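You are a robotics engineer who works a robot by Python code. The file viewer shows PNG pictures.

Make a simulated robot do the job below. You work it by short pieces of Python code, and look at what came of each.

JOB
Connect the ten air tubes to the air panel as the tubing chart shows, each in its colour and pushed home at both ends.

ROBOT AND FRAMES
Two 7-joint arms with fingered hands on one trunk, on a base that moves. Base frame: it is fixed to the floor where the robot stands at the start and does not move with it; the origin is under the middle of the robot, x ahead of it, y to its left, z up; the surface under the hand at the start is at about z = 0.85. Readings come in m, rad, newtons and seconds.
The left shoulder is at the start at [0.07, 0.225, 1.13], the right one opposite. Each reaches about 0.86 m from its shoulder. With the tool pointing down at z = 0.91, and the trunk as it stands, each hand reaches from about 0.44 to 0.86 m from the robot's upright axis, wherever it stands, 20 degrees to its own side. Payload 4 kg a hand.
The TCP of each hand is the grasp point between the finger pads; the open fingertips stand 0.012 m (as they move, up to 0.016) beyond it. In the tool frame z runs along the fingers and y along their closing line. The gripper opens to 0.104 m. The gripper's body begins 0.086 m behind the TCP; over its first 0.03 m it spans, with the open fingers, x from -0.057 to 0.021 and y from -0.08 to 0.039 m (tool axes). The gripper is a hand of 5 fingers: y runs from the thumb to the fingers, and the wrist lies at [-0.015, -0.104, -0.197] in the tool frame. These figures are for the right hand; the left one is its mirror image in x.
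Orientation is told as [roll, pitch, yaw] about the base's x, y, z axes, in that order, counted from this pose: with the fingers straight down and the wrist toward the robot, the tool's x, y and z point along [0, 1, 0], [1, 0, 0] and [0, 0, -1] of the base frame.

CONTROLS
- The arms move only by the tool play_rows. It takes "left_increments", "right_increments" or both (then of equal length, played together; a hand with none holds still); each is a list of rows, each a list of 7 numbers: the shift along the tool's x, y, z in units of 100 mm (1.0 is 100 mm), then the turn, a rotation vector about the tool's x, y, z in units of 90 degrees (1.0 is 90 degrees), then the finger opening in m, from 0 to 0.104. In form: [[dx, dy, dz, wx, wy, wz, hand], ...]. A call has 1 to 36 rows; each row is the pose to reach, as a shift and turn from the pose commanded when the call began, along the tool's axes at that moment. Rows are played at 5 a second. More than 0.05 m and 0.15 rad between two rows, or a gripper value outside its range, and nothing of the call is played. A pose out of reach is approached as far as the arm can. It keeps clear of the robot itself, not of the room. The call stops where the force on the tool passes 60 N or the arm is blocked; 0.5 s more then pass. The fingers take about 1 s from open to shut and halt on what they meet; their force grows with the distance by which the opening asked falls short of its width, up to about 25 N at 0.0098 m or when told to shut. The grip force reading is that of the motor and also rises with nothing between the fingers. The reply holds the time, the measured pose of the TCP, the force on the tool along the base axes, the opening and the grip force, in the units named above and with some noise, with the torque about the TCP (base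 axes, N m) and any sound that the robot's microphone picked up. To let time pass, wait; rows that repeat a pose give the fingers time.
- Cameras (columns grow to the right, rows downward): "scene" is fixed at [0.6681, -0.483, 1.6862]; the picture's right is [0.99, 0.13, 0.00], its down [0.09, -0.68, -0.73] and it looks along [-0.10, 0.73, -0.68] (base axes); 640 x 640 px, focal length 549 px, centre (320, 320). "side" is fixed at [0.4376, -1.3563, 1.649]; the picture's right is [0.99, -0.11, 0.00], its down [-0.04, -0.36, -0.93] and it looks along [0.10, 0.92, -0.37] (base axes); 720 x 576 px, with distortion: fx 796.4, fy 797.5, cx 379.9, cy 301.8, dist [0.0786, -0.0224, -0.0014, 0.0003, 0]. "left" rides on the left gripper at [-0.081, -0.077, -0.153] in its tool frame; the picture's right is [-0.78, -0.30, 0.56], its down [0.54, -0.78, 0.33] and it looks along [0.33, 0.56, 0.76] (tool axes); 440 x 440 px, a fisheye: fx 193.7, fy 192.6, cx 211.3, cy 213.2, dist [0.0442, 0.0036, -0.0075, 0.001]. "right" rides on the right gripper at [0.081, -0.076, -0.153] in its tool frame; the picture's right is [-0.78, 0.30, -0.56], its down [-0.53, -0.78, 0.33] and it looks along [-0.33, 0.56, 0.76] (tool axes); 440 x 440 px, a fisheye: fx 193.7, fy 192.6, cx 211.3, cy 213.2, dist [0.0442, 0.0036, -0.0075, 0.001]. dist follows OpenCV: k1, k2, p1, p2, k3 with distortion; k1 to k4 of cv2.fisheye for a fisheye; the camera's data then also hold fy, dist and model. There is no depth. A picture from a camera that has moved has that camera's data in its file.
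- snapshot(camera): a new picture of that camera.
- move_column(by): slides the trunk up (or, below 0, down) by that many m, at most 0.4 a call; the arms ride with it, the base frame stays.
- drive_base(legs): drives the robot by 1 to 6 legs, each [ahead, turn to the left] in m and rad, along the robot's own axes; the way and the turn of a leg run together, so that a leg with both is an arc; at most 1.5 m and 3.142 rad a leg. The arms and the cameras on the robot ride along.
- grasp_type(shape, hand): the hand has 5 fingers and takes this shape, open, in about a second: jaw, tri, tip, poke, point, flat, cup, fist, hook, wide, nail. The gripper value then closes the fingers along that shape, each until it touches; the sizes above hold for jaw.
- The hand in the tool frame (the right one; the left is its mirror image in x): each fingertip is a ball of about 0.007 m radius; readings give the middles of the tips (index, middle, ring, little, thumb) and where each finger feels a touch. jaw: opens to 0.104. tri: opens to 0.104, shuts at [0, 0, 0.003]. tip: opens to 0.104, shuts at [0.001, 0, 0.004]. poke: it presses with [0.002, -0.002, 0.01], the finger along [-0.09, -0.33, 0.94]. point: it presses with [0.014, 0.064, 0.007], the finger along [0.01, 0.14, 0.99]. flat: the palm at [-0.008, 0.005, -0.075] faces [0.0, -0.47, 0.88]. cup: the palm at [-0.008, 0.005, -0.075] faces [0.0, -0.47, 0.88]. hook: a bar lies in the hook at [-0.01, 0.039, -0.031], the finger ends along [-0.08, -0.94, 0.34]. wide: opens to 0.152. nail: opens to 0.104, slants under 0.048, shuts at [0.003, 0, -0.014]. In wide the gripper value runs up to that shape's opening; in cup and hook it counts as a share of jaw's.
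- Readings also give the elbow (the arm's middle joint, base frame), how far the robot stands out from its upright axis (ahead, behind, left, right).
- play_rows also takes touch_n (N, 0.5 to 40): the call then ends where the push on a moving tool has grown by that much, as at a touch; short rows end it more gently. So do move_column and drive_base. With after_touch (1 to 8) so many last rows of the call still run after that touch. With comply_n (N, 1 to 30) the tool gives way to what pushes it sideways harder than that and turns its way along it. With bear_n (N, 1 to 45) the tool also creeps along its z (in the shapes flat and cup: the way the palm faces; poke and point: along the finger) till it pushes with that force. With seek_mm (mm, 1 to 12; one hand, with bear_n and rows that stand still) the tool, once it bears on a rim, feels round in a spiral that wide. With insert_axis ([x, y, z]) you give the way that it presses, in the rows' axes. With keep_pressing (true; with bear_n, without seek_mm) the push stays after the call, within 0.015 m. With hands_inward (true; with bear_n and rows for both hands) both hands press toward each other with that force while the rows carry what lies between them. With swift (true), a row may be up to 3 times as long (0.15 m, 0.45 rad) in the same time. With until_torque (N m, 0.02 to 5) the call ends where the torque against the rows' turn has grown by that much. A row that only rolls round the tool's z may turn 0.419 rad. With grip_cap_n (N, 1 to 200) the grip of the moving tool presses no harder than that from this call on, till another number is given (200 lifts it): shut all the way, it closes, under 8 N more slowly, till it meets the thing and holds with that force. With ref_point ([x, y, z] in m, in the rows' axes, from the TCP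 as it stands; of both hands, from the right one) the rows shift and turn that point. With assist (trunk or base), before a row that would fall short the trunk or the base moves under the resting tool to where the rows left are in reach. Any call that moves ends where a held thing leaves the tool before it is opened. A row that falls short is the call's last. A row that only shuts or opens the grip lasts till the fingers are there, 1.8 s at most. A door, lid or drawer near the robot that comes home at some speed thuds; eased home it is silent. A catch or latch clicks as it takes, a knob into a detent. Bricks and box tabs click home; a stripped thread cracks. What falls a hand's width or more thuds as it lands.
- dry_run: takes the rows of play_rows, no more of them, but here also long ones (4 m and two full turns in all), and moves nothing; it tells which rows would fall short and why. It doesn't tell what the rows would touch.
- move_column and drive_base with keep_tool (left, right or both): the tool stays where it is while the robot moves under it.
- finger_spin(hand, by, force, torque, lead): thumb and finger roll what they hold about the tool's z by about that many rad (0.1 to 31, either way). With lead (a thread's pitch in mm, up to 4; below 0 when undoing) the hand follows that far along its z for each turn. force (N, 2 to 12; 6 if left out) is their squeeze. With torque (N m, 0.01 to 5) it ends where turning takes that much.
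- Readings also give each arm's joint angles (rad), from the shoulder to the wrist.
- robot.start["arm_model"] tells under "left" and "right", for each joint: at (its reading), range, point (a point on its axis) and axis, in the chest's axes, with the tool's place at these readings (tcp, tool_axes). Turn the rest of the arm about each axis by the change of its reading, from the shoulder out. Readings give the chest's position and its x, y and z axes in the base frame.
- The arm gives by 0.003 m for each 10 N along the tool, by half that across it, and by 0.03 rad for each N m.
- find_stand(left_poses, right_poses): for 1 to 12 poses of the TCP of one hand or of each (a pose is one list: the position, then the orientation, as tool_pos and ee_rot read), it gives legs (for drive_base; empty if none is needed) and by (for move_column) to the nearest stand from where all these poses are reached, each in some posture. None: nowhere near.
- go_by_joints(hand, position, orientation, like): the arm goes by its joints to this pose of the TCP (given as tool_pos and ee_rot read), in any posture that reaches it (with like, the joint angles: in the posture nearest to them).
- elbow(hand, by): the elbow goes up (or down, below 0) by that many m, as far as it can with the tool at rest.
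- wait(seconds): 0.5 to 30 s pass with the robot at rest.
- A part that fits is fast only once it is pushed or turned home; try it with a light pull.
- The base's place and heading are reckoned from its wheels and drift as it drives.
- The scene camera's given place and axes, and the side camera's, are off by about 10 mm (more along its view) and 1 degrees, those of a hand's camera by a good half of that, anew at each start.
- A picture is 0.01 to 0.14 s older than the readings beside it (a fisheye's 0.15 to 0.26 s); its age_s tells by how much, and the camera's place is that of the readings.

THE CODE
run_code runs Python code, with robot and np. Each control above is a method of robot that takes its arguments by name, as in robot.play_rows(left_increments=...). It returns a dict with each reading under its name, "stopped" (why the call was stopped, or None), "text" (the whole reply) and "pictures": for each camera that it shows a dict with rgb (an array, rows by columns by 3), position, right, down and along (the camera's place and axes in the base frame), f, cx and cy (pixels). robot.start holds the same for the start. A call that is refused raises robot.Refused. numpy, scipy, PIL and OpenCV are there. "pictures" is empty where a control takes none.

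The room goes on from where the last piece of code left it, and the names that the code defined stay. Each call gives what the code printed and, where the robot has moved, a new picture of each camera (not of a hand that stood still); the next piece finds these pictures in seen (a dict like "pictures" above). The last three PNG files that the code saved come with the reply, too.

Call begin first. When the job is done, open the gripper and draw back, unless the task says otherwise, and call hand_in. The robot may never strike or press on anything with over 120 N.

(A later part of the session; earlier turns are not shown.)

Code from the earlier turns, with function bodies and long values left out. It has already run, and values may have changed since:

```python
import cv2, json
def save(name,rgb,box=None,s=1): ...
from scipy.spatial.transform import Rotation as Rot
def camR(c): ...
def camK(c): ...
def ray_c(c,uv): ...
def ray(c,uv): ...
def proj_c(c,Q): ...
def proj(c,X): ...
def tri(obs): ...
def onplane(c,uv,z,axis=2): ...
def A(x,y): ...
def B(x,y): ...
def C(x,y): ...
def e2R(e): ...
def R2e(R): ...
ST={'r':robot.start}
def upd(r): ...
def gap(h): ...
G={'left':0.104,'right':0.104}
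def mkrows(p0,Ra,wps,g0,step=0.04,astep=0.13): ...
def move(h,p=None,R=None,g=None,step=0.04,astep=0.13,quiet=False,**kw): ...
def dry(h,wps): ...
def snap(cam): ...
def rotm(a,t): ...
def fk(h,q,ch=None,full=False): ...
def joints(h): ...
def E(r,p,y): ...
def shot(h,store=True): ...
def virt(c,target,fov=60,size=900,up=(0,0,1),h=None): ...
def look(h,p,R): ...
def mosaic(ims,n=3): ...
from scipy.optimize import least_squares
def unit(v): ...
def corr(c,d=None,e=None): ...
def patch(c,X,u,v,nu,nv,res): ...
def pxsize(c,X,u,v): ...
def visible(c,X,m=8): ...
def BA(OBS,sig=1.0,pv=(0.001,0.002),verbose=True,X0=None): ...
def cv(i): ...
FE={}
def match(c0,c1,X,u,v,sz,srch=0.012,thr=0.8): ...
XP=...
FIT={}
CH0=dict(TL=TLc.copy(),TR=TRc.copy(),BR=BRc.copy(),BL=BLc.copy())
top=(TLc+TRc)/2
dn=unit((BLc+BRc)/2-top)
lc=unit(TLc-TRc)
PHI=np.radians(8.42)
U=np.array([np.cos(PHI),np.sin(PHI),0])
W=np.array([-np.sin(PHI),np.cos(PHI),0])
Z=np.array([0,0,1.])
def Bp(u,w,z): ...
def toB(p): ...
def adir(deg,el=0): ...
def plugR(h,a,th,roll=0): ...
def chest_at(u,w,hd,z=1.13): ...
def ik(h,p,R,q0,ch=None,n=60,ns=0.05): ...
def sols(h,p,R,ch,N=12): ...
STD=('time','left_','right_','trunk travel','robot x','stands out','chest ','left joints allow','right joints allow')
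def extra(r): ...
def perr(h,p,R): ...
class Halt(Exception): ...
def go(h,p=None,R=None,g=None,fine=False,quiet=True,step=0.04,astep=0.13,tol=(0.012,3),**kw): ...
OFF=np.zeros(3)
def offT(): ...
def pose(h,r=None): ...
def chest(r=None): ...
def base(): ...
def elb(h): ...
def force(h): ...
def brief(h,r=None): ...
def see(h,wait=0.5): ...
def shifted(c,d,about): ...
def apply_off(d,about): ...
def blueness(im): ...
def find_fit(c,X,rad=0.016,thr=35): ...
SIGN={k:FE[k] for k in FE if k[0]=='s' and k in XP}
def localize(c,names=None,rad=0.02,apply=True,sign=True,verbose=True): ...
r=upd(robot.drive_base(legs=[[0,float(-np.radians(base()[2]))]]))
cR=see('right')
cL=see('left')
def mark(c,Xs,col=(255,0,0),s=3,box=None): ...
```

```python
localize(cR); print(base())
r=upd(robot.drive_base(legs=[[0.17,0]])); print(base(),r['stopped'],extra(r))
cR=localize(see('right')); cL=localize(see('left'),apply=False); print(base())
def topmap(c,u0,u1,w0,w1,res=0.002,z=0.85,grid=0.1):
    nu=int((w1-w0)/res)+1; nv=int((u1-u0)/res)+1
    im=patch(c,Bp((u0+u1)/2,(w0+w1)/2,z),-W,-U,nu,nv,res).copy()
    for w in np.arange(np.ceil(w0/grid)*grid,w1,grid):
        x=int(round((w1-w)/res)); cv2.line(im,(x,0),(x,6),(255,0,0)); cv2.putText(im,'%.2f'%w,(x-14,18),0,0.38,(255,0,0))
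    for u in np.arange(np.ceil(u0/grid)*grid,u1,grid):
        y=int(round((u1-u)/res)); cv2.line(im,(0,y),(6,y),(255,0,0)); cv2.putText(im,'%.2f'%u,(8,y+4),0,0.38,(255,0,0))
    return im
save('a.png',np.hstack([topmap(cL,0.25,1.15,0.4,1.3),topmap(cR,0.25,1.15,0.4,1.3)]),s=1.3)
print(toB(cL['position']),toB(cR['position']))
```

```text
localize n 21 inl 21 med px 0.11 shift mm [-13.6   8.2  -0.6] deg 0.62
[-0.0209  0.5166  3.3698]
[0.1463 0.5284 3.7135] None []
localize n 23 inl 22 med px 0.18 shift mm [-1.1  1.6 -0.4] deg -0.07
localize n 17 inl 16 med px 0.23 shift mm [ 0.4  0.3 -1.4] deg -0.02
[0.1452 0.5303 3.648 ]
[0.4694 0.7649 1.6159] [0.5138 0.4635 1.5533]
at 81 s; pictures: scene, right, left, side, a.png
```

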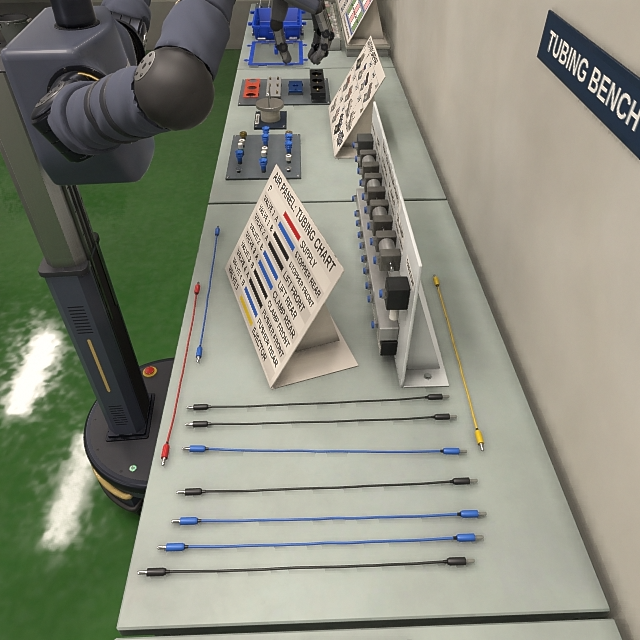

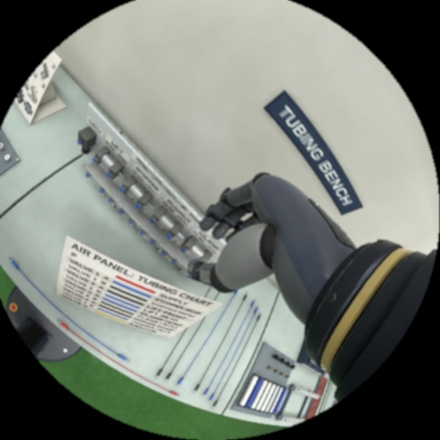

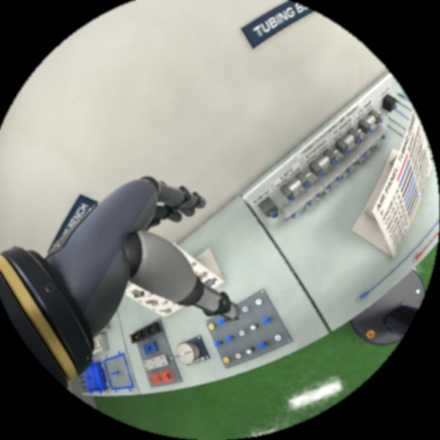

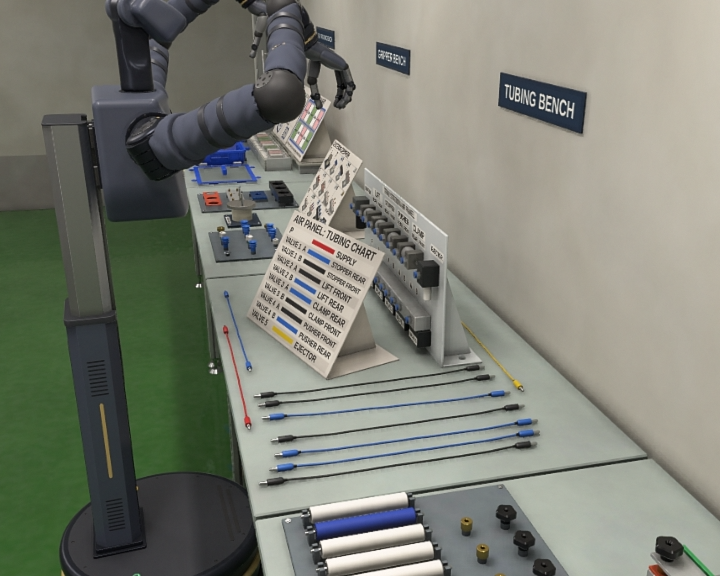

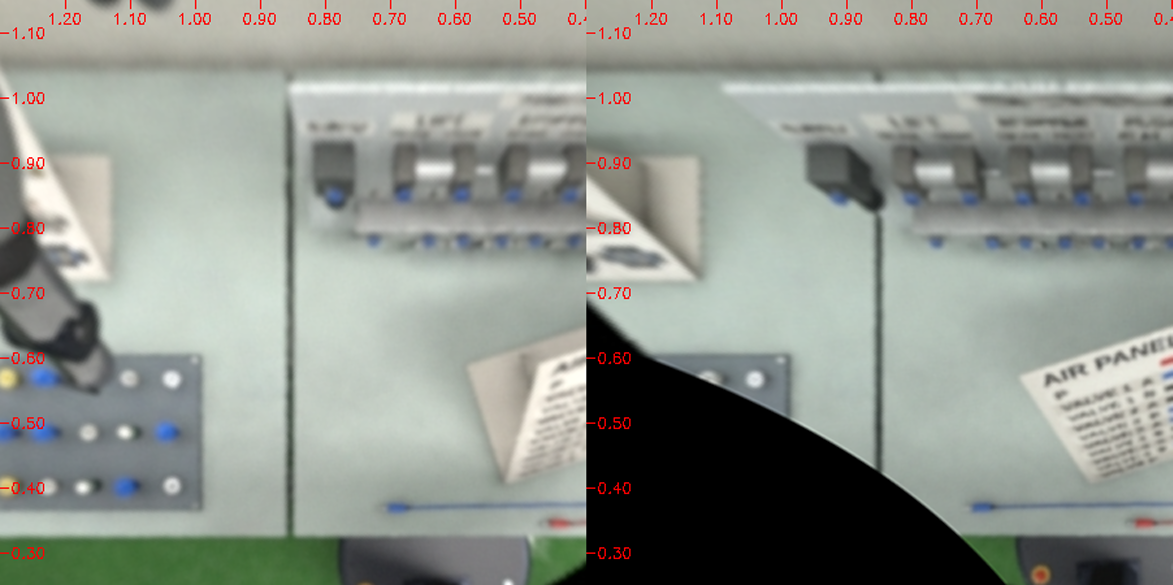

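```python
QN={h:np.array([1.9,0.5,-1.6,1.6,-1.8,1.5,-1.2]) for h in('left','right')}
def torep(p,R):
    t,Q=offT(); return [float(x) for x in Q.T@(p-t)],[float(x) for x in R2e(Q.T@R)]
def goj(h,p,R,like=None):
    pp,ee=torep(p,R); kw={} if like is None else {'like':[float(x) for x in like]}
    r=upd(robot.go_by_joints(hand=h,position=pp,orientation=ee,**kw)); brief(h); return r
def EB(r,p,y): return E(r,p,y+np.degrees(PHI))
def sim(h,wps,q=None,ch=None,verbose=True):
    q=joints(h) if q is None else q; ch=ch or chest(); p,R=fk(h,q,ch); ok=True
    for p1,R1 in wps:
        rv=Rot.from_matrix(R.T@R1).as_rotvec(); n=max(1,int(max(np.linalg.norm(p1-p)/0.05,np.linalg.norm(rv)/0.2))); em=0;mm=9
        for i in range(1,n+1):
            q,e,mg,pp=ik(h,p+(p1-p)*i/n,R@Rot.from_rotvec(rv*i/n).as_matrix(),q,ch,n=20); em=max(em,e);mm=min(mm,mg)
        p,R=p1,R1; ok&=em<2e-3
        if verbose: print(np.round(toB(p1),2),'err %.3f margin %.2f'%(em,mm),'q',np.round(q,1),'elb',np.round(toB(pp[3]),2),'wr',np.round(toB(pp[5]),2))
    return ok,q
# chart pose now, from the scene and side cameras
sS=see('scene'); sD=see('side')
def chart_fit(cams,x0=np.zeros(6),srch=(0.03,0.012,0.006)):
    x=np.array(x0,float); ctr=(CH0['TL']+CH0['TR'])/2
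    for sr in srch:
        ob=[]; Q=Rot.from_rotvec(x[3:]).as_matrix()
        for k,(X,u,v,sz) in FE.items():
            if not(k[0]=='c' and k in XP): continue
            X1=Q@(X-ctr)+ctr+x[:3]
            for c in cams:
                if not visible(c,X1): continue
                c0=dict(cv(3)); c0['position']=Q@(c0['position']-ctr)+ctr+x[:3]
                for a in('right','down','along'): c0[a]=Q@c0[a]
                uv=match(c0,c,X1,Q@u,Q@v,sz,sr)
                if uv is not None: ob.append((c,X,uv))
        f=lambda x:np.r_[np.concatenate([proj(c,Rot.from_rotvec(x[3:]).apply(X-ctr)+ctr+x[:3])-uv for c,X,uv in ob])/0.3]
        s=least_squares(f,x,loss='cauchy',f_scale=3,x_scale=0.01); x=s.x
    e=np.linalg.norm(s.fun.reshape(-1,2),axis=1)*0.3
    print('chart n',len(ob),'inl',(e<1).sum(),'shift B',np.round(toB(x[:3]),4),'rot B deg',np.round(np.degrees(toB(x[3:])),1))
    return x
xc=chart_fit([sS,sD])
p,R=pose('left'); q,e,mg,pp=ik('left',p,R,QN['left']); print(q,e,mg)
goj('left',p,R,q)
Qc=Rot.from_rotvec(xc[3:]).as_matrix(); topc=top+xc[:3]; dnc=Qc@dn; yawc=18+np.degrees(xc[5])
gp=topc+dnc*0.025
sim('left',[(gp-dnc*0.09,EB(0,25,yawc)),(gp,EB(0,25,yawc)),(gp+Z*0.06,EB(0,25,yawc)),(Bp(0.56,0.55,1.16),EB(0,25,40)),(Bp(0.53,0.75,1.18),EB(0,25,90)),(Bp(0.72,0.96,1.18),EB(0,25,115)),(Bp(0.728,0.96,1.09),EB(0,25,115))]);
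```

```text
chart n 54 inl 52 shift B [-0.0027  0.0091  0.0001] rot B deg [-0.  -0.1 -0.5]
[ 2.367   1.0604 -1.3985  1.7877 -1.3388  1.7848 -2.5026] 0.00034026890822734626 0.22236666584259246
Traceback (most recent call last):
  File "code22", line 40, in <module>
    goj('left',p,R,q)
    ~~~^^^^^^^^^^^^^^
  File "code22", line 7, in goj
    r=upd(robot.go_by_joints(hand=h,position=pp,orientation=ee,**kw)); brief(h); return r
          ~~~~~~~~~~~~~~~~~~^^^^^^^^^^^^^^^^^^^^^^^^^^^^^^^^^^^^^^^^
Refused: it found no way there; nothing moved
at 81 s; pictures: scene, side
```

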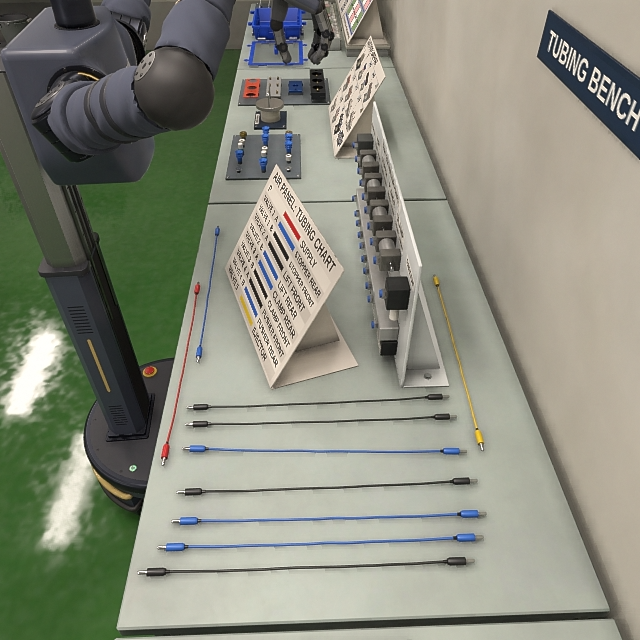

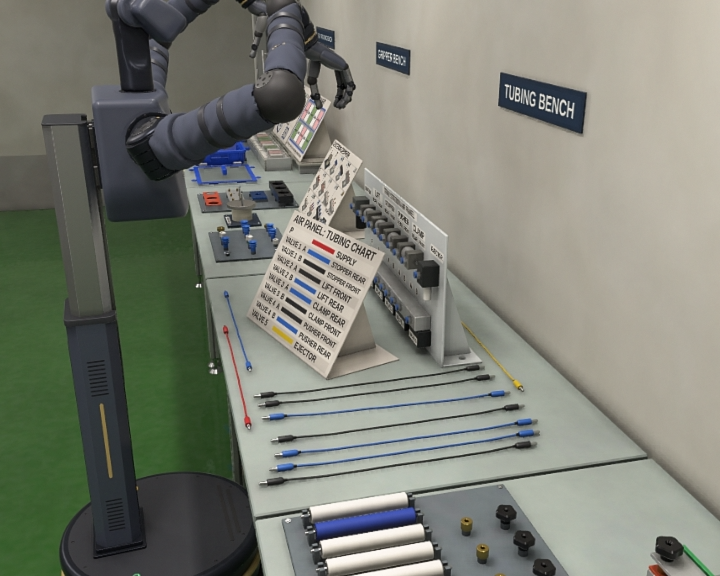

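```python
def gojq(h,q):
    p,R=fk(h,np.array(q,float)); return goj(h,p,R,q)
qs=[[-0.3,1.8,1.0,1.6,1.9,-0.35,0.3],[0.3,1.7,0.4,1.6,0.4,-0.25,-0.8],[1.2,1.4,-0.5,1.6,-1.0,0.3,-1.8],[2.0,1.1,-1.3,1.7,-1.4,1.0,-2.0]]
for q in qs: print(toB(fk('left',np.array(q))[0]))
for q in qs: gojq('left',q)
```

```text
[0.6663 0.9703 1.6499]
[0.5864 1.1785 1.7101]
[0.66   1.0071 1.6402]
[0.6989 0.7785 1.4976]
l B [0.6647 0.9704 1.6509] F [0.4 0.6 1.1] gap 0.1037 gf 0.2 elb [0.16 1.   1.55] q [ 0.2  2.3 -0.1  1.6  1.3  0.4  1.4]
Traceback (most recent call last):
  File "code23", line 6, in <module>
    for q in qs: gojq('left',q)
                 ~~~~^^^^^^^^^^
  File "code23", line 3, in gojq
    p,R=fk(h,np.array(q,float)); return goj(h,p,R,q)
                                        ~~~^^^^^^^^^
  File "code22", line 7, in goj
    r=upd(robot.go_by_joints(hand=h,position=pp,orientation=ee,**kw)); brief(h); return r
          ~~~~~~~~~~~~~~~~~~^^^^^^^^^^^^^^^^^^^^^^^^^^^^^^^^^^^^^^^^
Refused: it found no way there; nothing moved
at 84 s; pictures: scene, left, side
```

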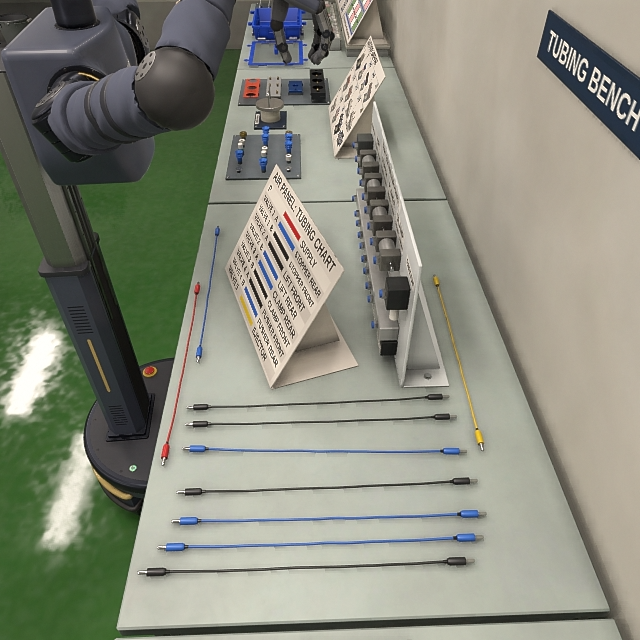

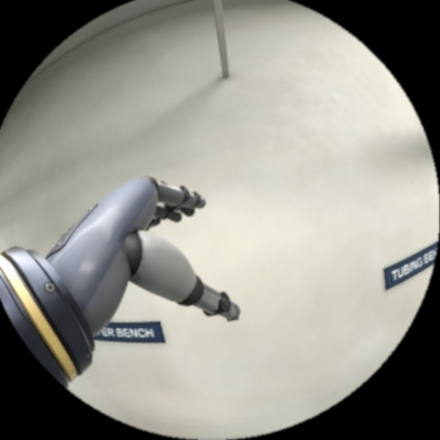

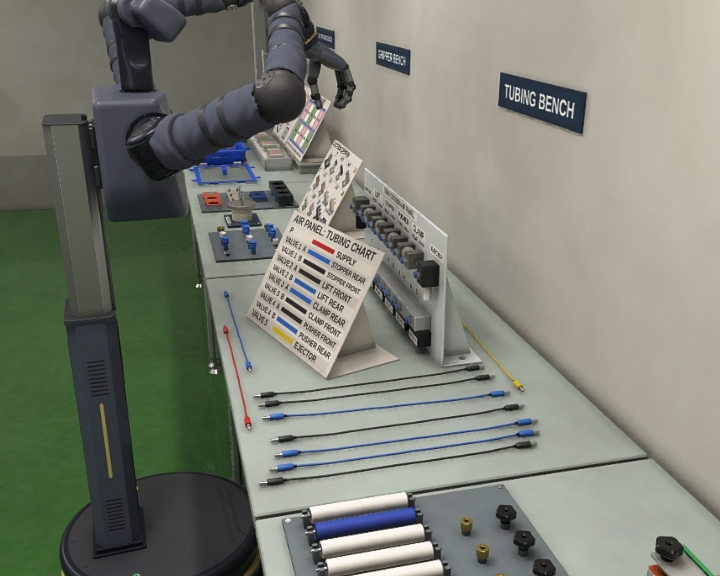

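```python
qt=np.array([1.9,1.0,-1.3,1.6,-1.4,0.7,-1.8])
for it in range(10):
    q0=joints('left'); d=qt-q0
    if np.abs(d).max()<0.5: break
    done=False
    for s in (1.0,0.7,0.45,0.3):
        q=q0+d*min(1,s/np.abs(d).max()); pb=toB(fk('left',q)[0])
        if pb[2]<1.42 or pb[0]>0.85: print('skip',pb); continue
        try: gojq('left',q); done=True; break
        except robot.Refused as e: print('refused',s,np.round(pb,2))
    if not done: break
```

```text
l B [0.6278 1.1017 1.5576] F [0.3 0.7 0.1] gap 0.1037 gf 0.0 elb [0.13 1.07 1.42] q [ 0.7  1.9 -0.5  1.6  0.4  0.5  0.4]
l B [0.7001 1.0165 1.5192] F [-0.2 -0.6  0.3] gap 0.1037 gf 0.0 elb [0.22 1.09 1.33] q [ 0.9  1.5 -0.5  1.6 -0.4  0.6 -0.5]
l B [0.7487 0.7943 1.5283] F [0.1 0.1 0.4] gap 0.1037 gf 0.2 elb [0.35 1.05 1.36] q [ 1.6  1.1 -1.   1.6 -1.2  0.7 -1.5]
at 90 s; pictures: scene, left, side
```

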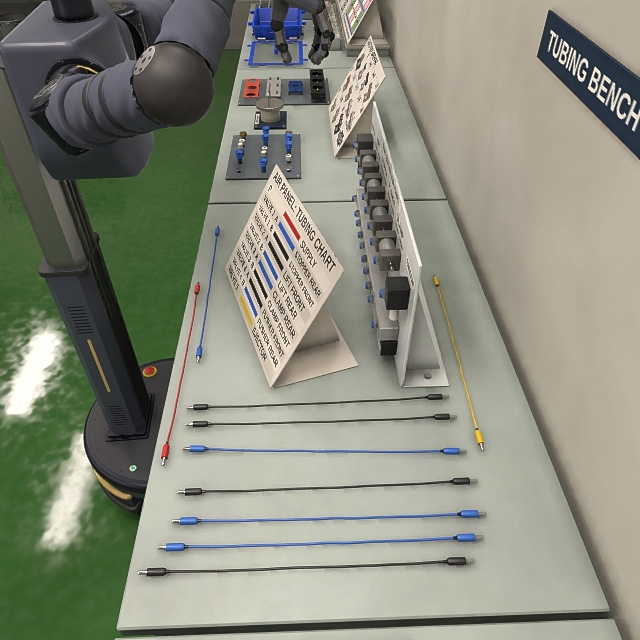

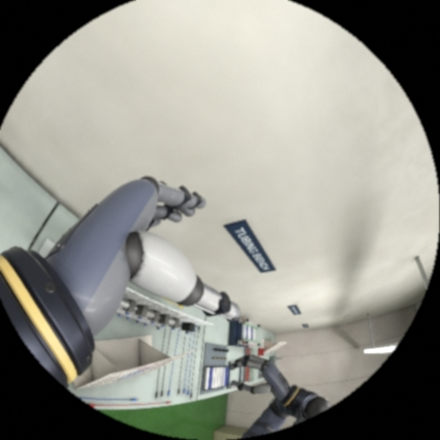

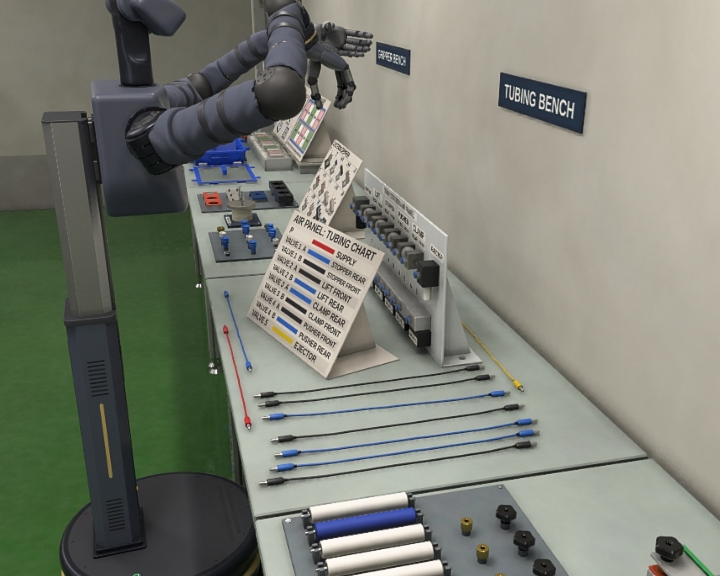

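```python
go('right',Bp(0.56,0.08,1.36),EB(0,0,30),quiet=False)
Qc=Rot.from_rotvec(xc[3:]).as_matrix(); topc=top+xc[:3]; dnc=Qc@dn; yawc=18+np.degrees(xc[5])
gp=topc+dnc*0.025
go('left',Bp(0.62,0.55,1.3),EB(0,5,yawc),quiet=False)
wps=[(gp-dnc*0.09,EB(0,25,yawc)),(gp,EB(0,25,yawc)),(gp+Z*0.06,EB(0,25,yawc)),(Bp(0.56,0.55,1.16),EB(0,25,40)),(Bp(0.53,0.75,1.18),EB(0,25,90)),(Bp(0.72,0.96,1.18),EB(0,25,115)),(Bp(0.728,0.96,1.09),EB(0,25,115))]
sim('left',wps)
def dry(h,wps):
    p0,Ra=pose(h)
    rows=mkrows(p0,Ra,[(p,R,G[h]) for p,R in wps],G[h],0.1,0.3)
    r=robot.dry_run(**{h+'_increments':rows})
    return len(rows),r['text'].split('\n')[0]
print(dry('left',wps))
```

```text
r B [0.5697 0.1613 1.3715] F [-0.1 -0.7 -0.3] gap 0.0294 gf 0.1 elb [ 0.28 -0.02  1.36] q [ 1.9  1.5 -1.1  1.9 -1.3  1.6 -3. ] right hand out of reach, approached as far as the arm can: row 7 (row 7: joint 7 at its end (1 is at the shoulder); short by 0.009 m and 0.017 rad)
Traceback (most recent call last):
  File "code25", line 2, in <module>
    go('right',Bp(0.56,0.08,1.36),EB(0,0,30),quiet=False)
    ~~^^^^^^^^^^^^^^^^^^^^^^^^^^^^^^^^^^^^^^^^^^^^^^^^^^^
  File "code18", line 17, in go
    brief(h); raise Halt('%s off by %.4f m %.1f deg; %s'%(h,e[0],e[1],r['stopped']))
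              ^^^^^^^^^^^^^^^^^^^^^^^^^^^^^^^^^^^^^^^^^^^^^^^^^^^^^^^^^^^^^^^^^^^^^^
Halt: right off by 0.0827 m 4.2 deg; None
at 92 s; pictures: scene, right, side
```

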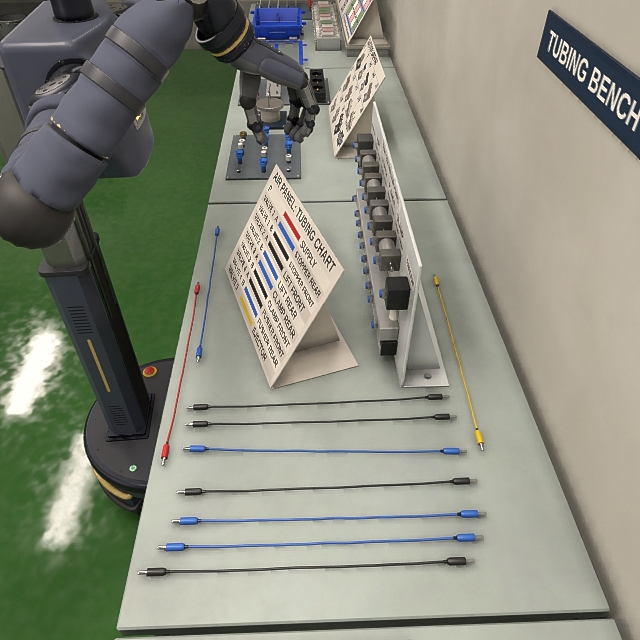

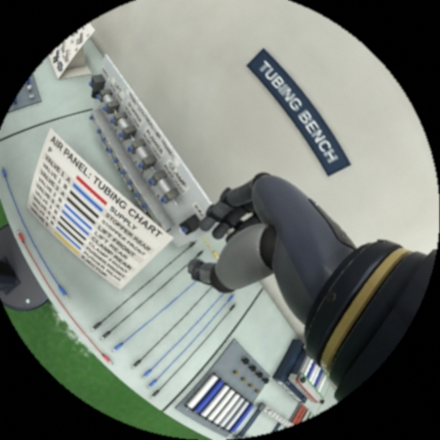

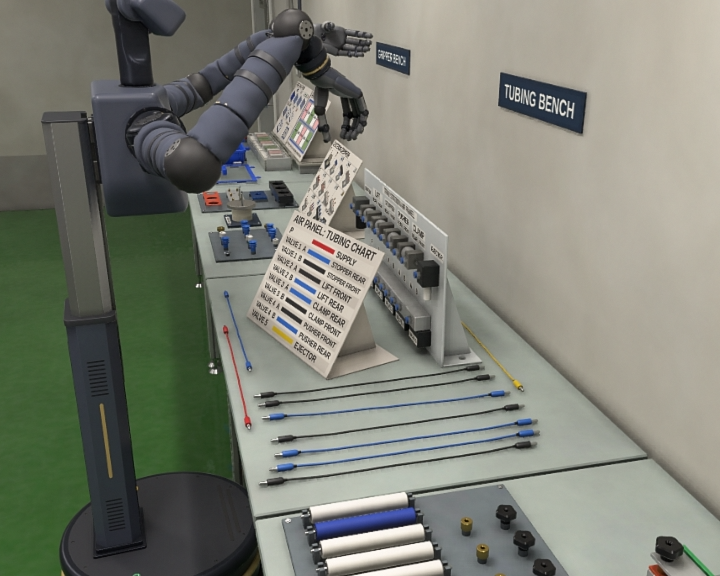

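```python
def dry(h,wps):
    p0,Ra=pose(h)
    rows=mkrows(p0,Ra,[(p,R,G[h]) for p,R in wps],G[h],0.1,0.3)
    r=robot.dry_run(**{h+'_increments':rows})
    return r['text'].split('\n')[0]
def go(h,p=None,R=None,g=None,fine=False,quiet=True,step=0.04,astep=0.13,tol=(0.012,3),check=True,**kw):
    p0,Ra=pose(h)
    p=p0 if p is None else np.array(p,float); R=Ra if R is None else R
    e=perr(h,p,R)
    if check and (e[0]>0.03 or e[1]>8):
        t=dry(h,[(p,R)])
        if not t.startswith('every row'): raise Halt('dry: '+t)
    r=move(h,p,R,g,step,astep,quiet=True,**kw)
    e=perr(h,p,R)
    if r['stopped'] or e[0]>tol[0] or e[1]>tol[1]:
        brief(h); raise Halt('%s off by %.4f m %.1f deg; %s'%(h,e[0],e[1],r['stopped']))
    if fine:
        for i in range(3):
            e=perr(h,p,R)
            if e[0]<0.0005 and e[1]<0.4: break
            r=move(h,p,R,quiet=True)
            if r['stopped']: raise Halt(r['stopped'])
    if not quiet: brief(h)
    return r
go('right',Bp(0.60,0.08,1.33),EB(0,0,-30),quiet=False)
Qc=Rot.from_rotvec(xc[3:]).as_matrix(); topc=top+xc[:3]; dnc=Qc@dn; yawc=18+np.degrees(xc[5])
gp=topc+dnc*0.025
go('left',Bp(0.62,0.55,1.3),EB(0,5,yawc),quiet=False)
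wps=[(gp-dnc*0.09,EB(0,25,yawc)),(gp,EB(0,25,yawc)),(gp+Z*0.06,EB(0,25,yawc)),(Bp(0.56,0.55,1.16),EB(0,25,40)),(Bp(0.53,0.75,1.18),EB(0,25,90)),(Bp(0.72,0.96,1.18),EB(0,25,115)),(Bp(0.728,0.96,1.09),EB(0,25,115))]
sim('left',wps)
print(dry('left',wps))
```

```text
r B [0.6023 0.0816 1.3299] F [ 0.2 -0.6  0.1] gap 0.0294 gf 0.0 elb [ 0.29 -0.02  1.36] q [ 1.8  1.5 -1.2  2.  -1.9  1.8 -2.2]
l B [0.622  0.5502 1.3017] F [ 0.7  0.  -0.6] gap 0.1037 gf 0.1 elb [0.49 0.85 1.48] q [ 2.   0.3 -1.5  1.8 -1.7  1.7 -1.4]
[0.64 0.38 1.17] err 0.000 margin 0.17 q [ 1.8 -0.2 -1.7  1.1 -1.5  1.5 -1.6] elb [0.52 0.68 1.41] wr [0.63 0.39 1.39]
[0.6  0.37 1.09] err 0.000 margin 0.15 q [ 1.7 -0.2 -1.8  1.3 -1.6  1.4 -1.4] elb [0.52 0.68 1.37] wr [0.59 0.38 1.32]
[0.6  0.37 1.15] err 0.000 margin 0.16 q [ 1.8 -0.2 -1.7  1.3 -1.5  1.5 -1.4] elb [0.52 0.68 1.41] wr [0.59 0.38 1.38]
[0.56 0.55 1.16] err 0.000 margin 0.34 q [ 1.9  0.3 -1.8  1.9 -1.4  1.4 -0.9] elb [0.5  0.85 1.45] wr [0.54 0.55 1.38]
[0.53 0.75 1.18] err 0.000 margin 0.29 q [ 2.   0.9 -1.9  2.2 -1.4  1.7 -0.4] elb [0.38 1.02 1.43] wr [0.51 0.74 1.4 ]
[0.72 0.96 1.18] err 0.000 margin 0.29 q [ 1.9  0.9 -1.9  1.2 -1.5  1.7 -0.9] elb [0.41 1.01 1.4 ] wr [0.71 0.94 1.4 ]
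[0.73 0.96 1.09] err 0.000 margin 0.44 q [ 1.6  0.9 -1.8  1.2 -1.6  1.6 -0.8] elb [0.42 1.01 1.35] wr [0.72 0.94 1.31]
every row is in reach
at 98 s; pictures: scene, right, left, side
```

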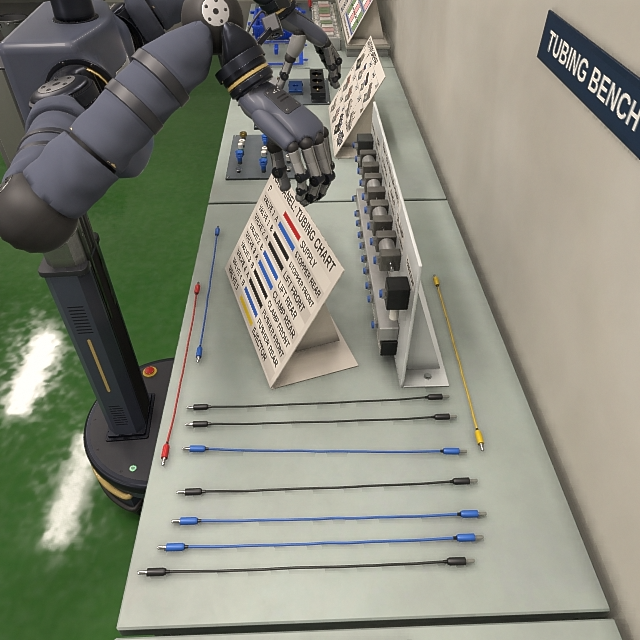

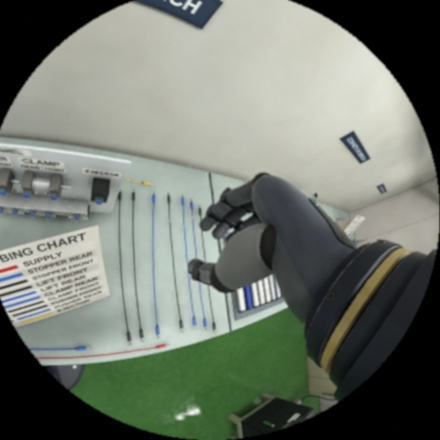

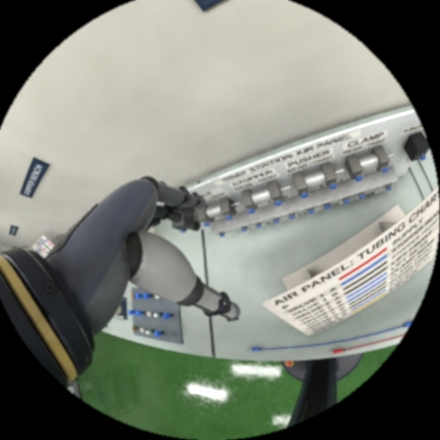

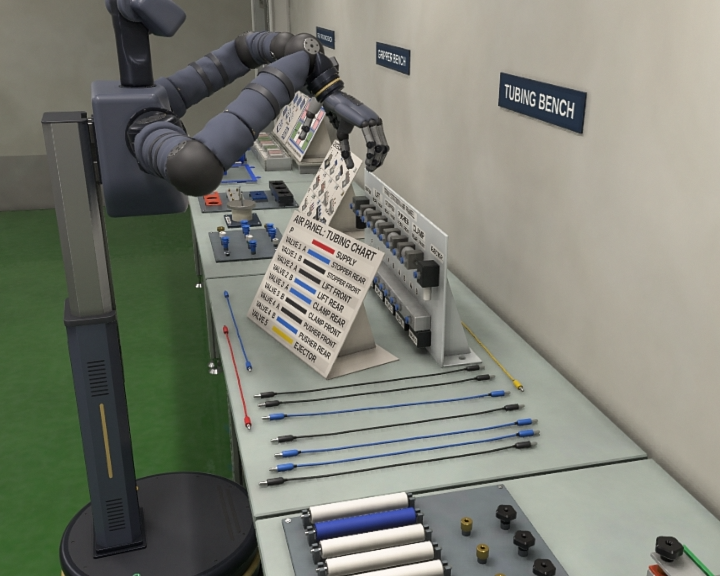

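```python
def shape(h,s):
    r=upd(robot.grasp_type(shape=s,hand=h)); G[h]=0.104; return r
shape('left','tri')
gp=topc+dnc*0.018
Rc=EB(0,25,yawc)
go('left',gp-dnc*0.07,Rc,g=0.04,fine=True)
cL=localize(see('left'),sign=False)
go('left',gp-dnc*0.05,Rc,fine=True)
go('left',gp,Rc,step=0.005,touch_n=4,quiet=False)
cL=see('left'); cR=see('right')
save('a.png',np.hstack([virt(cL,gp,fov=50,size=500)['rgb'],virt(cR,gp,fov=30,size=500)['rgb']]))
```

```text
localize n 10 inl 10 med px 0.38 shift mm [ 2.7 -0.5 -0.5] deg -0.22
l B [0.6067 0.3655 1.0989] F [ 0.8  0.1 -0.1] gap 0.0406 gf 0.1 elb [0.53 0.68 1.34] q [ 1.6 -0.2 -1.6  1.3 -1.7  1.5 -1.4]
at 110 s; pictures: scene, left, side, a.png
```

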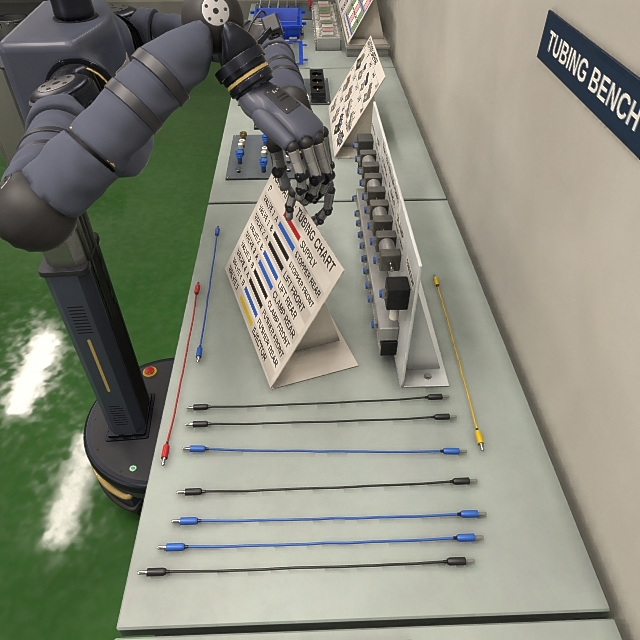

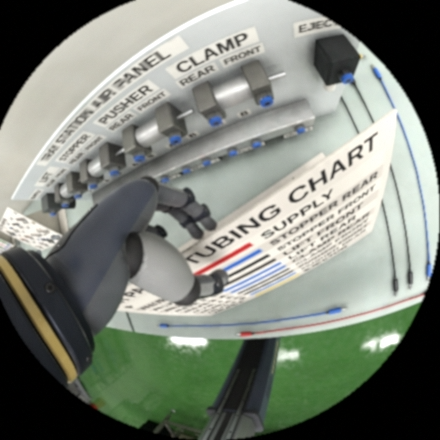

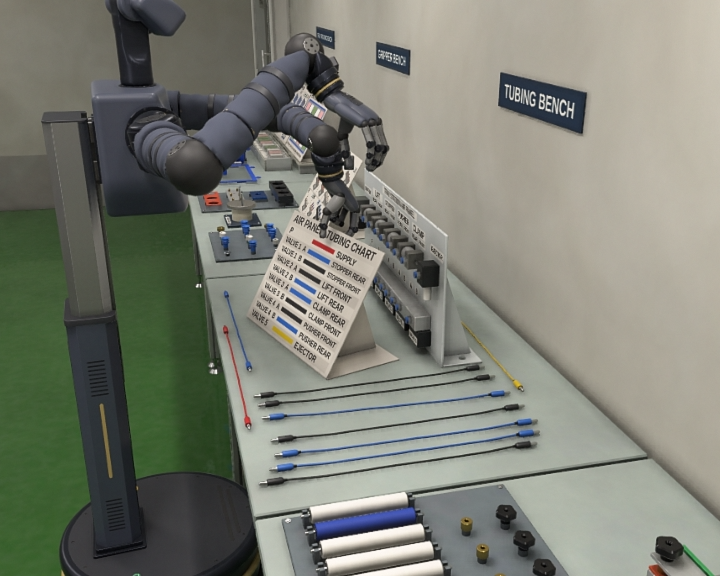

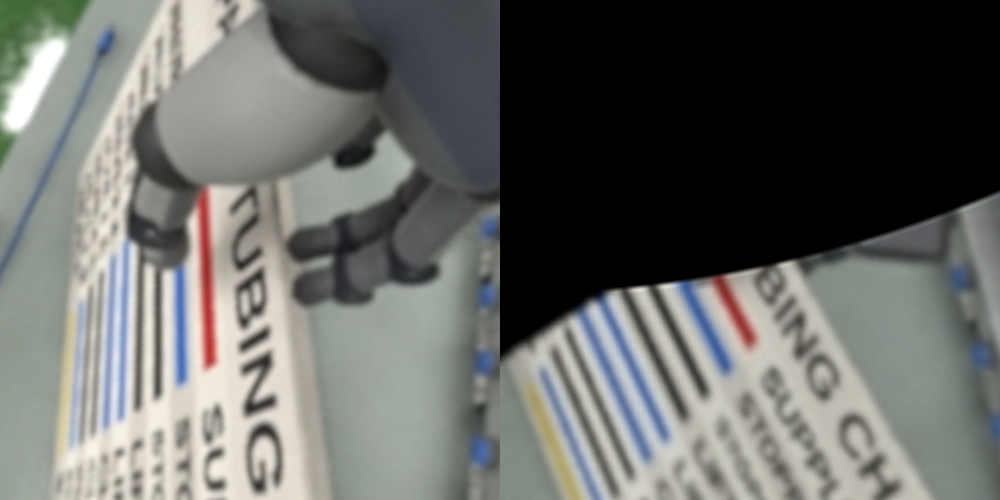

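```python
r=go('left',g=0.0); upd(robot.wait(seconds=0.5)); brief('left'); print(ST['r']['left_fingertips'])
p,R=pose('left')
go('left',p+Z*0.03,step=0.005,quiet=False); upd(robot.wait(seconds=1.0)); brief('left'); print(ST['r']['left_ft_torque'])
save('a.png',see('side')['rgb'],(220,170,480,400),3)
```

```text
l B [0.6067 0.3653 1.0986] F [ 0.1 -0.5  0.2] gap 0.0001 gf 25.4 elb [0.53 0.68 1.34] q [ 1.6 -0.2 -1.6  1.3 -1.7  1.5 -1.4] left_touch: [[-0.0101, 0.0002, 0.0033], [0.0067, 0.0003, 0.0027], -, -, [-0.0015, -0.0034, 0.0024]]
[[-0.0095, 0.0036, 0.0042], [0.0072, 0.0047, 0.0031], [0.0249, -0.0063, -0.0641], [0.0353, -0.006, -0.0689], [-0.0009, -0.0067, 0.0018]]
l B [0.6046 0.3674 1.1284] F [-0.2 -0.6 -2.2] gap 0.0001 gf 24.5 elb [0.53 0.68 1.36] q [ 1.6 -0.2 -1.6  1.3 -1.7  1.6 -1.4] left_touch: [[-0.0088, 0.0006, 0.004], [0.0071, -0.0002, 0.0035], -, -, [-0.0002, -0.0029, 0.0021]]
l B [0.6047 0.3673 1.1283] F [-0.   0.1 -2.9] gap 0.0001 gf 24.8 elb [0.53 0.68 1.36] q [ 1.6 -0.2 -1.6  1.3 -1.7  1.6 -1.4] left_touch: [[-0.0083, 0.0, 0.0039], [0.0065, -0.0004, 0.0039], -, -, [0.0003, -0.0031, 0.0024]]
[0.06, -0.08, 0.03]
at 116 s; pictures: scene, left, side, a.png
```

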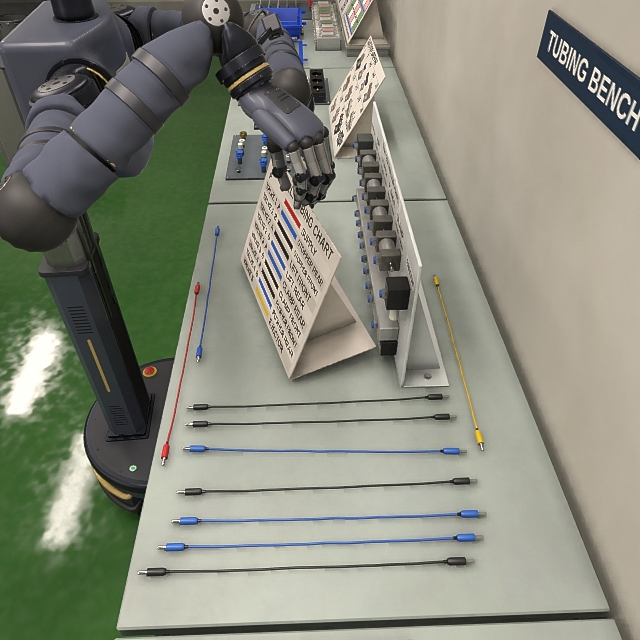

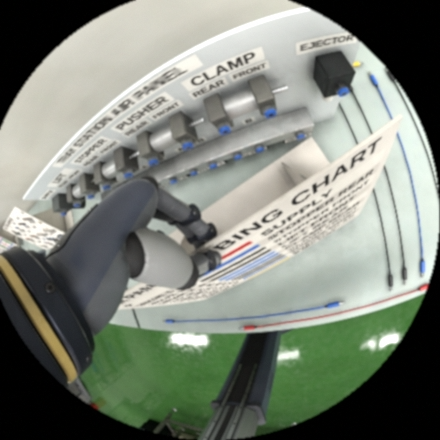

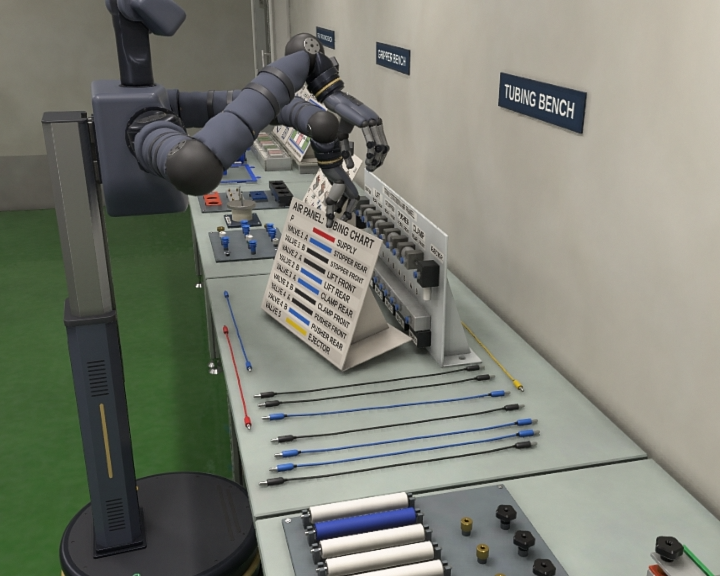

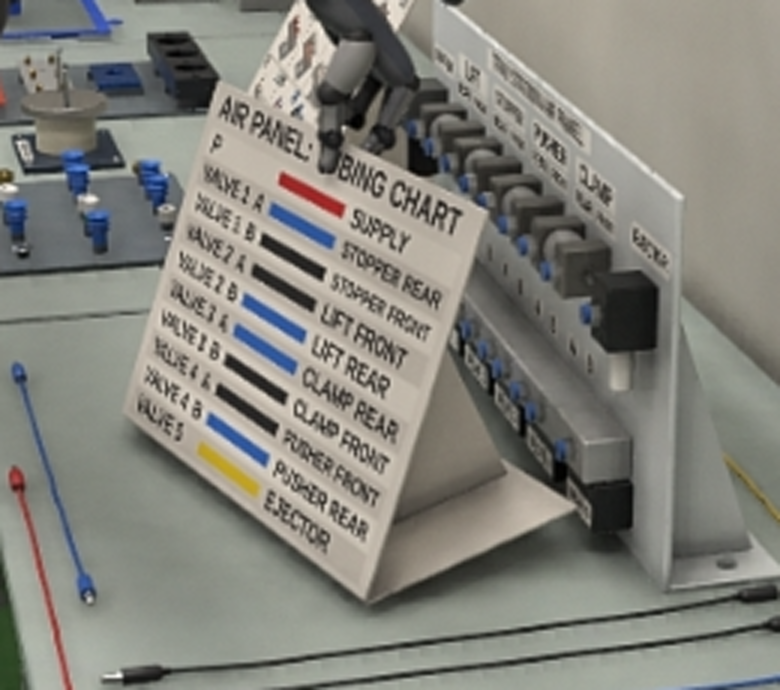

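```python
p,R=pose('left')
go('left',p-U*0.04+W*0.02,step=0.006)
go('left',p-U*0.05+W*0.06+Z*0.04,EB(0,30,yawc),step=0.006,astep=0.02); upd(robot.wait(seconds=1.0)); brief('left')
sS=see('scene'); sD=see('side')
sh=pose('left')[0]-gp
x1=chart_fit([sS,sD],np.r_[xc[:3]+sh,lc*np.radians(-7)])
CHP=np.array([CH0['TL'],CH0['TR'],CH0['BR'],CH0['BL'],[0.685,0.2784,0.8504],[0.496,0.655,0.8504]])
def chart_pts(x):
    ctr=(CH0['TL']+CH0['TR'])/2; return Rot.from_rotvec(x[3:]).apply(CHP-ctr)+ctr+x[:3]
print(toB(chart_pts(x1)))
save('a.png',mark(sD,chart_pts(x1),s=2,box=(200,120,480,400)))
```

```text
l B [0.5549 0.4254 1.1687] F [-0.2 -0.2 -3. ] gap 0.0001 gf 25.0 elb [0.53 0.75 1.37] q [ 1.7 -0.  -1.5  1.6 -1.6  1.7 -1.3] left_touch: [[-0.0084, 0.0004, 0.0035], [0.0096, -0.0001, 0.0041], -, -, [0.0001, -0.0035, 0.0022]]
chart n 52 inl 50 shift B [-0.0576  0.0672  0.0714] rot B deg [ 2.5 -7.1  1.2]
[[0.4883 0.6306 1.1849]
 [0.6274 0.2287 1.186 ]
 [0.5215 0.194  0.9068]
 [0.381  0.5917 0.9074]
 [0.6971 0.2563 0.929 ]
 [0.5569 0.6536 0.9296]]
at 121 s; pictures: scene, left, side, a.png
```

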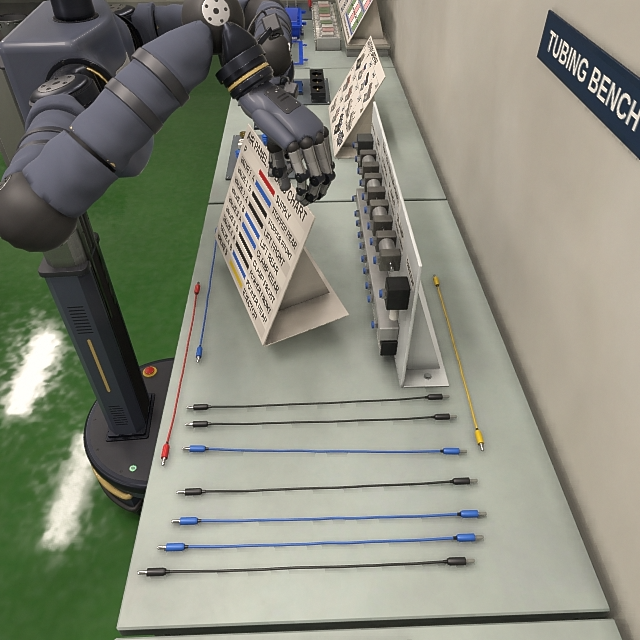

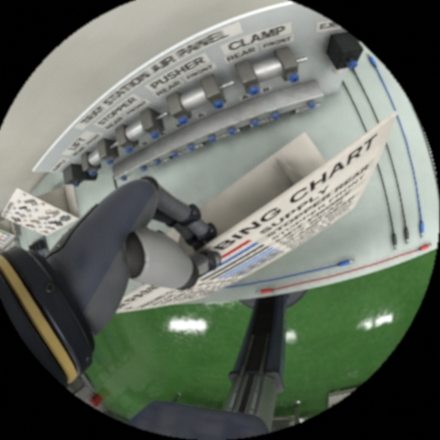

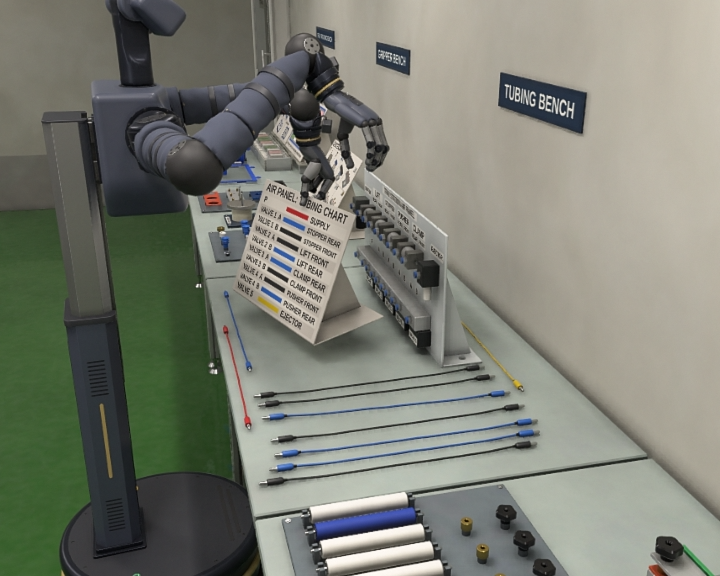

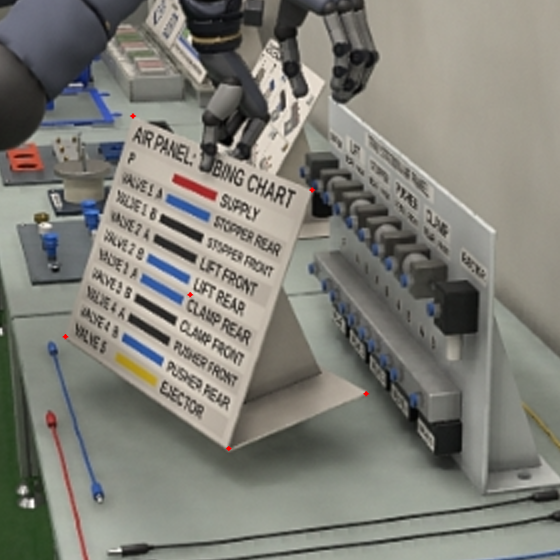

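```python
p,R=pose('left'); CT=(chart_pts(x1)-p)@R
def seg(a,b,n=12): return np.linspace(a,b,n)
CTs=np.vstack([seg(CT[i],CT[j]) for i,j in[(0,1),(1,2),(2,3),(3,0),(2,4),(4,5),(5,3),(1,4),(0,5)]])
BOX={'panel':(0.795,0.9,0.115,0.815,0.85,1.16),'upper':(0.74,0.8,0.145,0.805,0.97,1.09),'manif':(0.74,0.8,0.19,0.76,0.86,0.945),'wall':(1.04,2,-2,3,0,3),'plate':(0.36,0.61,0.985,1.35,0.85,0.9),'nchart':(0.715,0.92,1.125,1.55,0.85,1.12)}
def boxd(Pb,b):
    lo=np.array(b[0::2]);hi=np.array(b[1::2]); return np.linalg.norm(np.maximum(0,np.maximum(lo-Pb,Pb-hi)),axis=-1)
def chestd(Pw):
    t,Q=chest(); return boxd((Pw-t)@Q,(-0.05,0.18,-0.3,0.3,-0.17,0.13)).min()
def clear_path(h,pts_t,wps):
    p,R=pose(h)
    for p1,R1 in wps:
        rv=Rot.from_matrix(R.T@R1).as_rotvec(); best={}
        for s in np.linspace(0,1,12):
            Pw=p+(p1-p)*s+pts_t@(R@Rot.from_rotvec(rv*s).as_matrix()).T
            for k,b in BOX.items(): best[k]=min(best.get(k,9),boxd(toB(Pw),b).min())
            best['chest']=min(best.get('chest',9),chestd(Pw))
        print(np.round(toB(p1),3),{k:round(float(v),3) for k,v in best.items() if v<0.08}); p,R=p1,R1
carry=[(Bp(0.54,0.78,1.21),EB(0,30,18)),(Bp(0.50,0.90,1.21),EB(0,30,55)),(Bp(0.51,0.895,1.21),EB(0,30,90)),(Bp(0.56,0.86,1.21),EB(0,30,113)),(Bp(0.744,0.935,1.21),EB(0,30,113)),(Bp(0.744,0.935,1.12),EB(0,30,113))]
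clear_path('left',CTs,carry); sim('left',carry); print(dry('left',carry))
```

```text
[0.54 0.78 1.21] {'upper': 0.052, 'manif': 0.043, 'plate': 0.058}
[0.5  0.9  1.21] {'panel': 0.078, 'upper': 0.023, 'manif': 0.037, 'plate': 0.055}
[0.51  0.895 1.21 ] {'panel': 0.073, 'upper': 0.018, 'manif': 0.034, 'plate': 0.067, 'chest': 0.032}
[0.56 0.86 1.21] {'panel': 0.025, 'upper': 0.009, 'manif': 0.039, 'plate': 0.072, 'chest': 0.0}
[0.744 0.935 1.21 ] {'panel': 0.023, 'upper': 0.024, 'manif': 0.05, 'wall': 0.061, 'plate': 0.073, 'nchart': 0.031, 'chest': 0.039}
[0.744 0.935 1.12 ] {'panel': 0.028, 'upper': 0.024, 'manif': 0.052, 'wall': 0.061, 'plate': 0.024, 'nchart': 0.031}
[0.54 0.78 1.21] err 0.000 margin 0.39 q [ 1.9  1.1 -1.7  2.1 -1.4  1.6 -1.8] elb [0.36 1.05 1.41] wr [0.54 0.8  1.43]
[0.5  0.9  1.21] err 0.000 margin 0.20 q [ 1.9  1.5 -1.6  2.2 -1.5  1.8 -1.5] elb [0.24 1.09 1.36] wr [0.49 0.92 1.43]
[0.51 0.9  1.21] err 0.000 margin 0.14 q [ 1.8  1.4 -1.5  2.2 -1.5  1.9 -0.9] elb [0.25 1.09 1.36] wr [0.49 0.9  1.43]
[0.56 0.86 1.21] err 0.000 margin 0.16 q [ 2.   1.2 -1.7  2.1 -1.4  1.8 -0.4] elb [0.32 1.07 1.39] wr [0.54 0.86 1.43]
[0.74 0.94 1.21] err 0.000 margin 0.24 q [ 1.9  0.8 -1.8  1.2 -1.5  1.7 -0.9] elb [0.42 1.   1.41] wr [0.73 0.94 1.43]
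[0.74 0.94 1.12] err 0.000 margin 0.44 q [ 1.7  0.8 -1.8  1.2 -1.5  1.6 -0.9] elb [0.43 1.01 1.37] wr [0.73 0.94 1.34]
every row is in reach
at 121 s; pictures: scene, side
```

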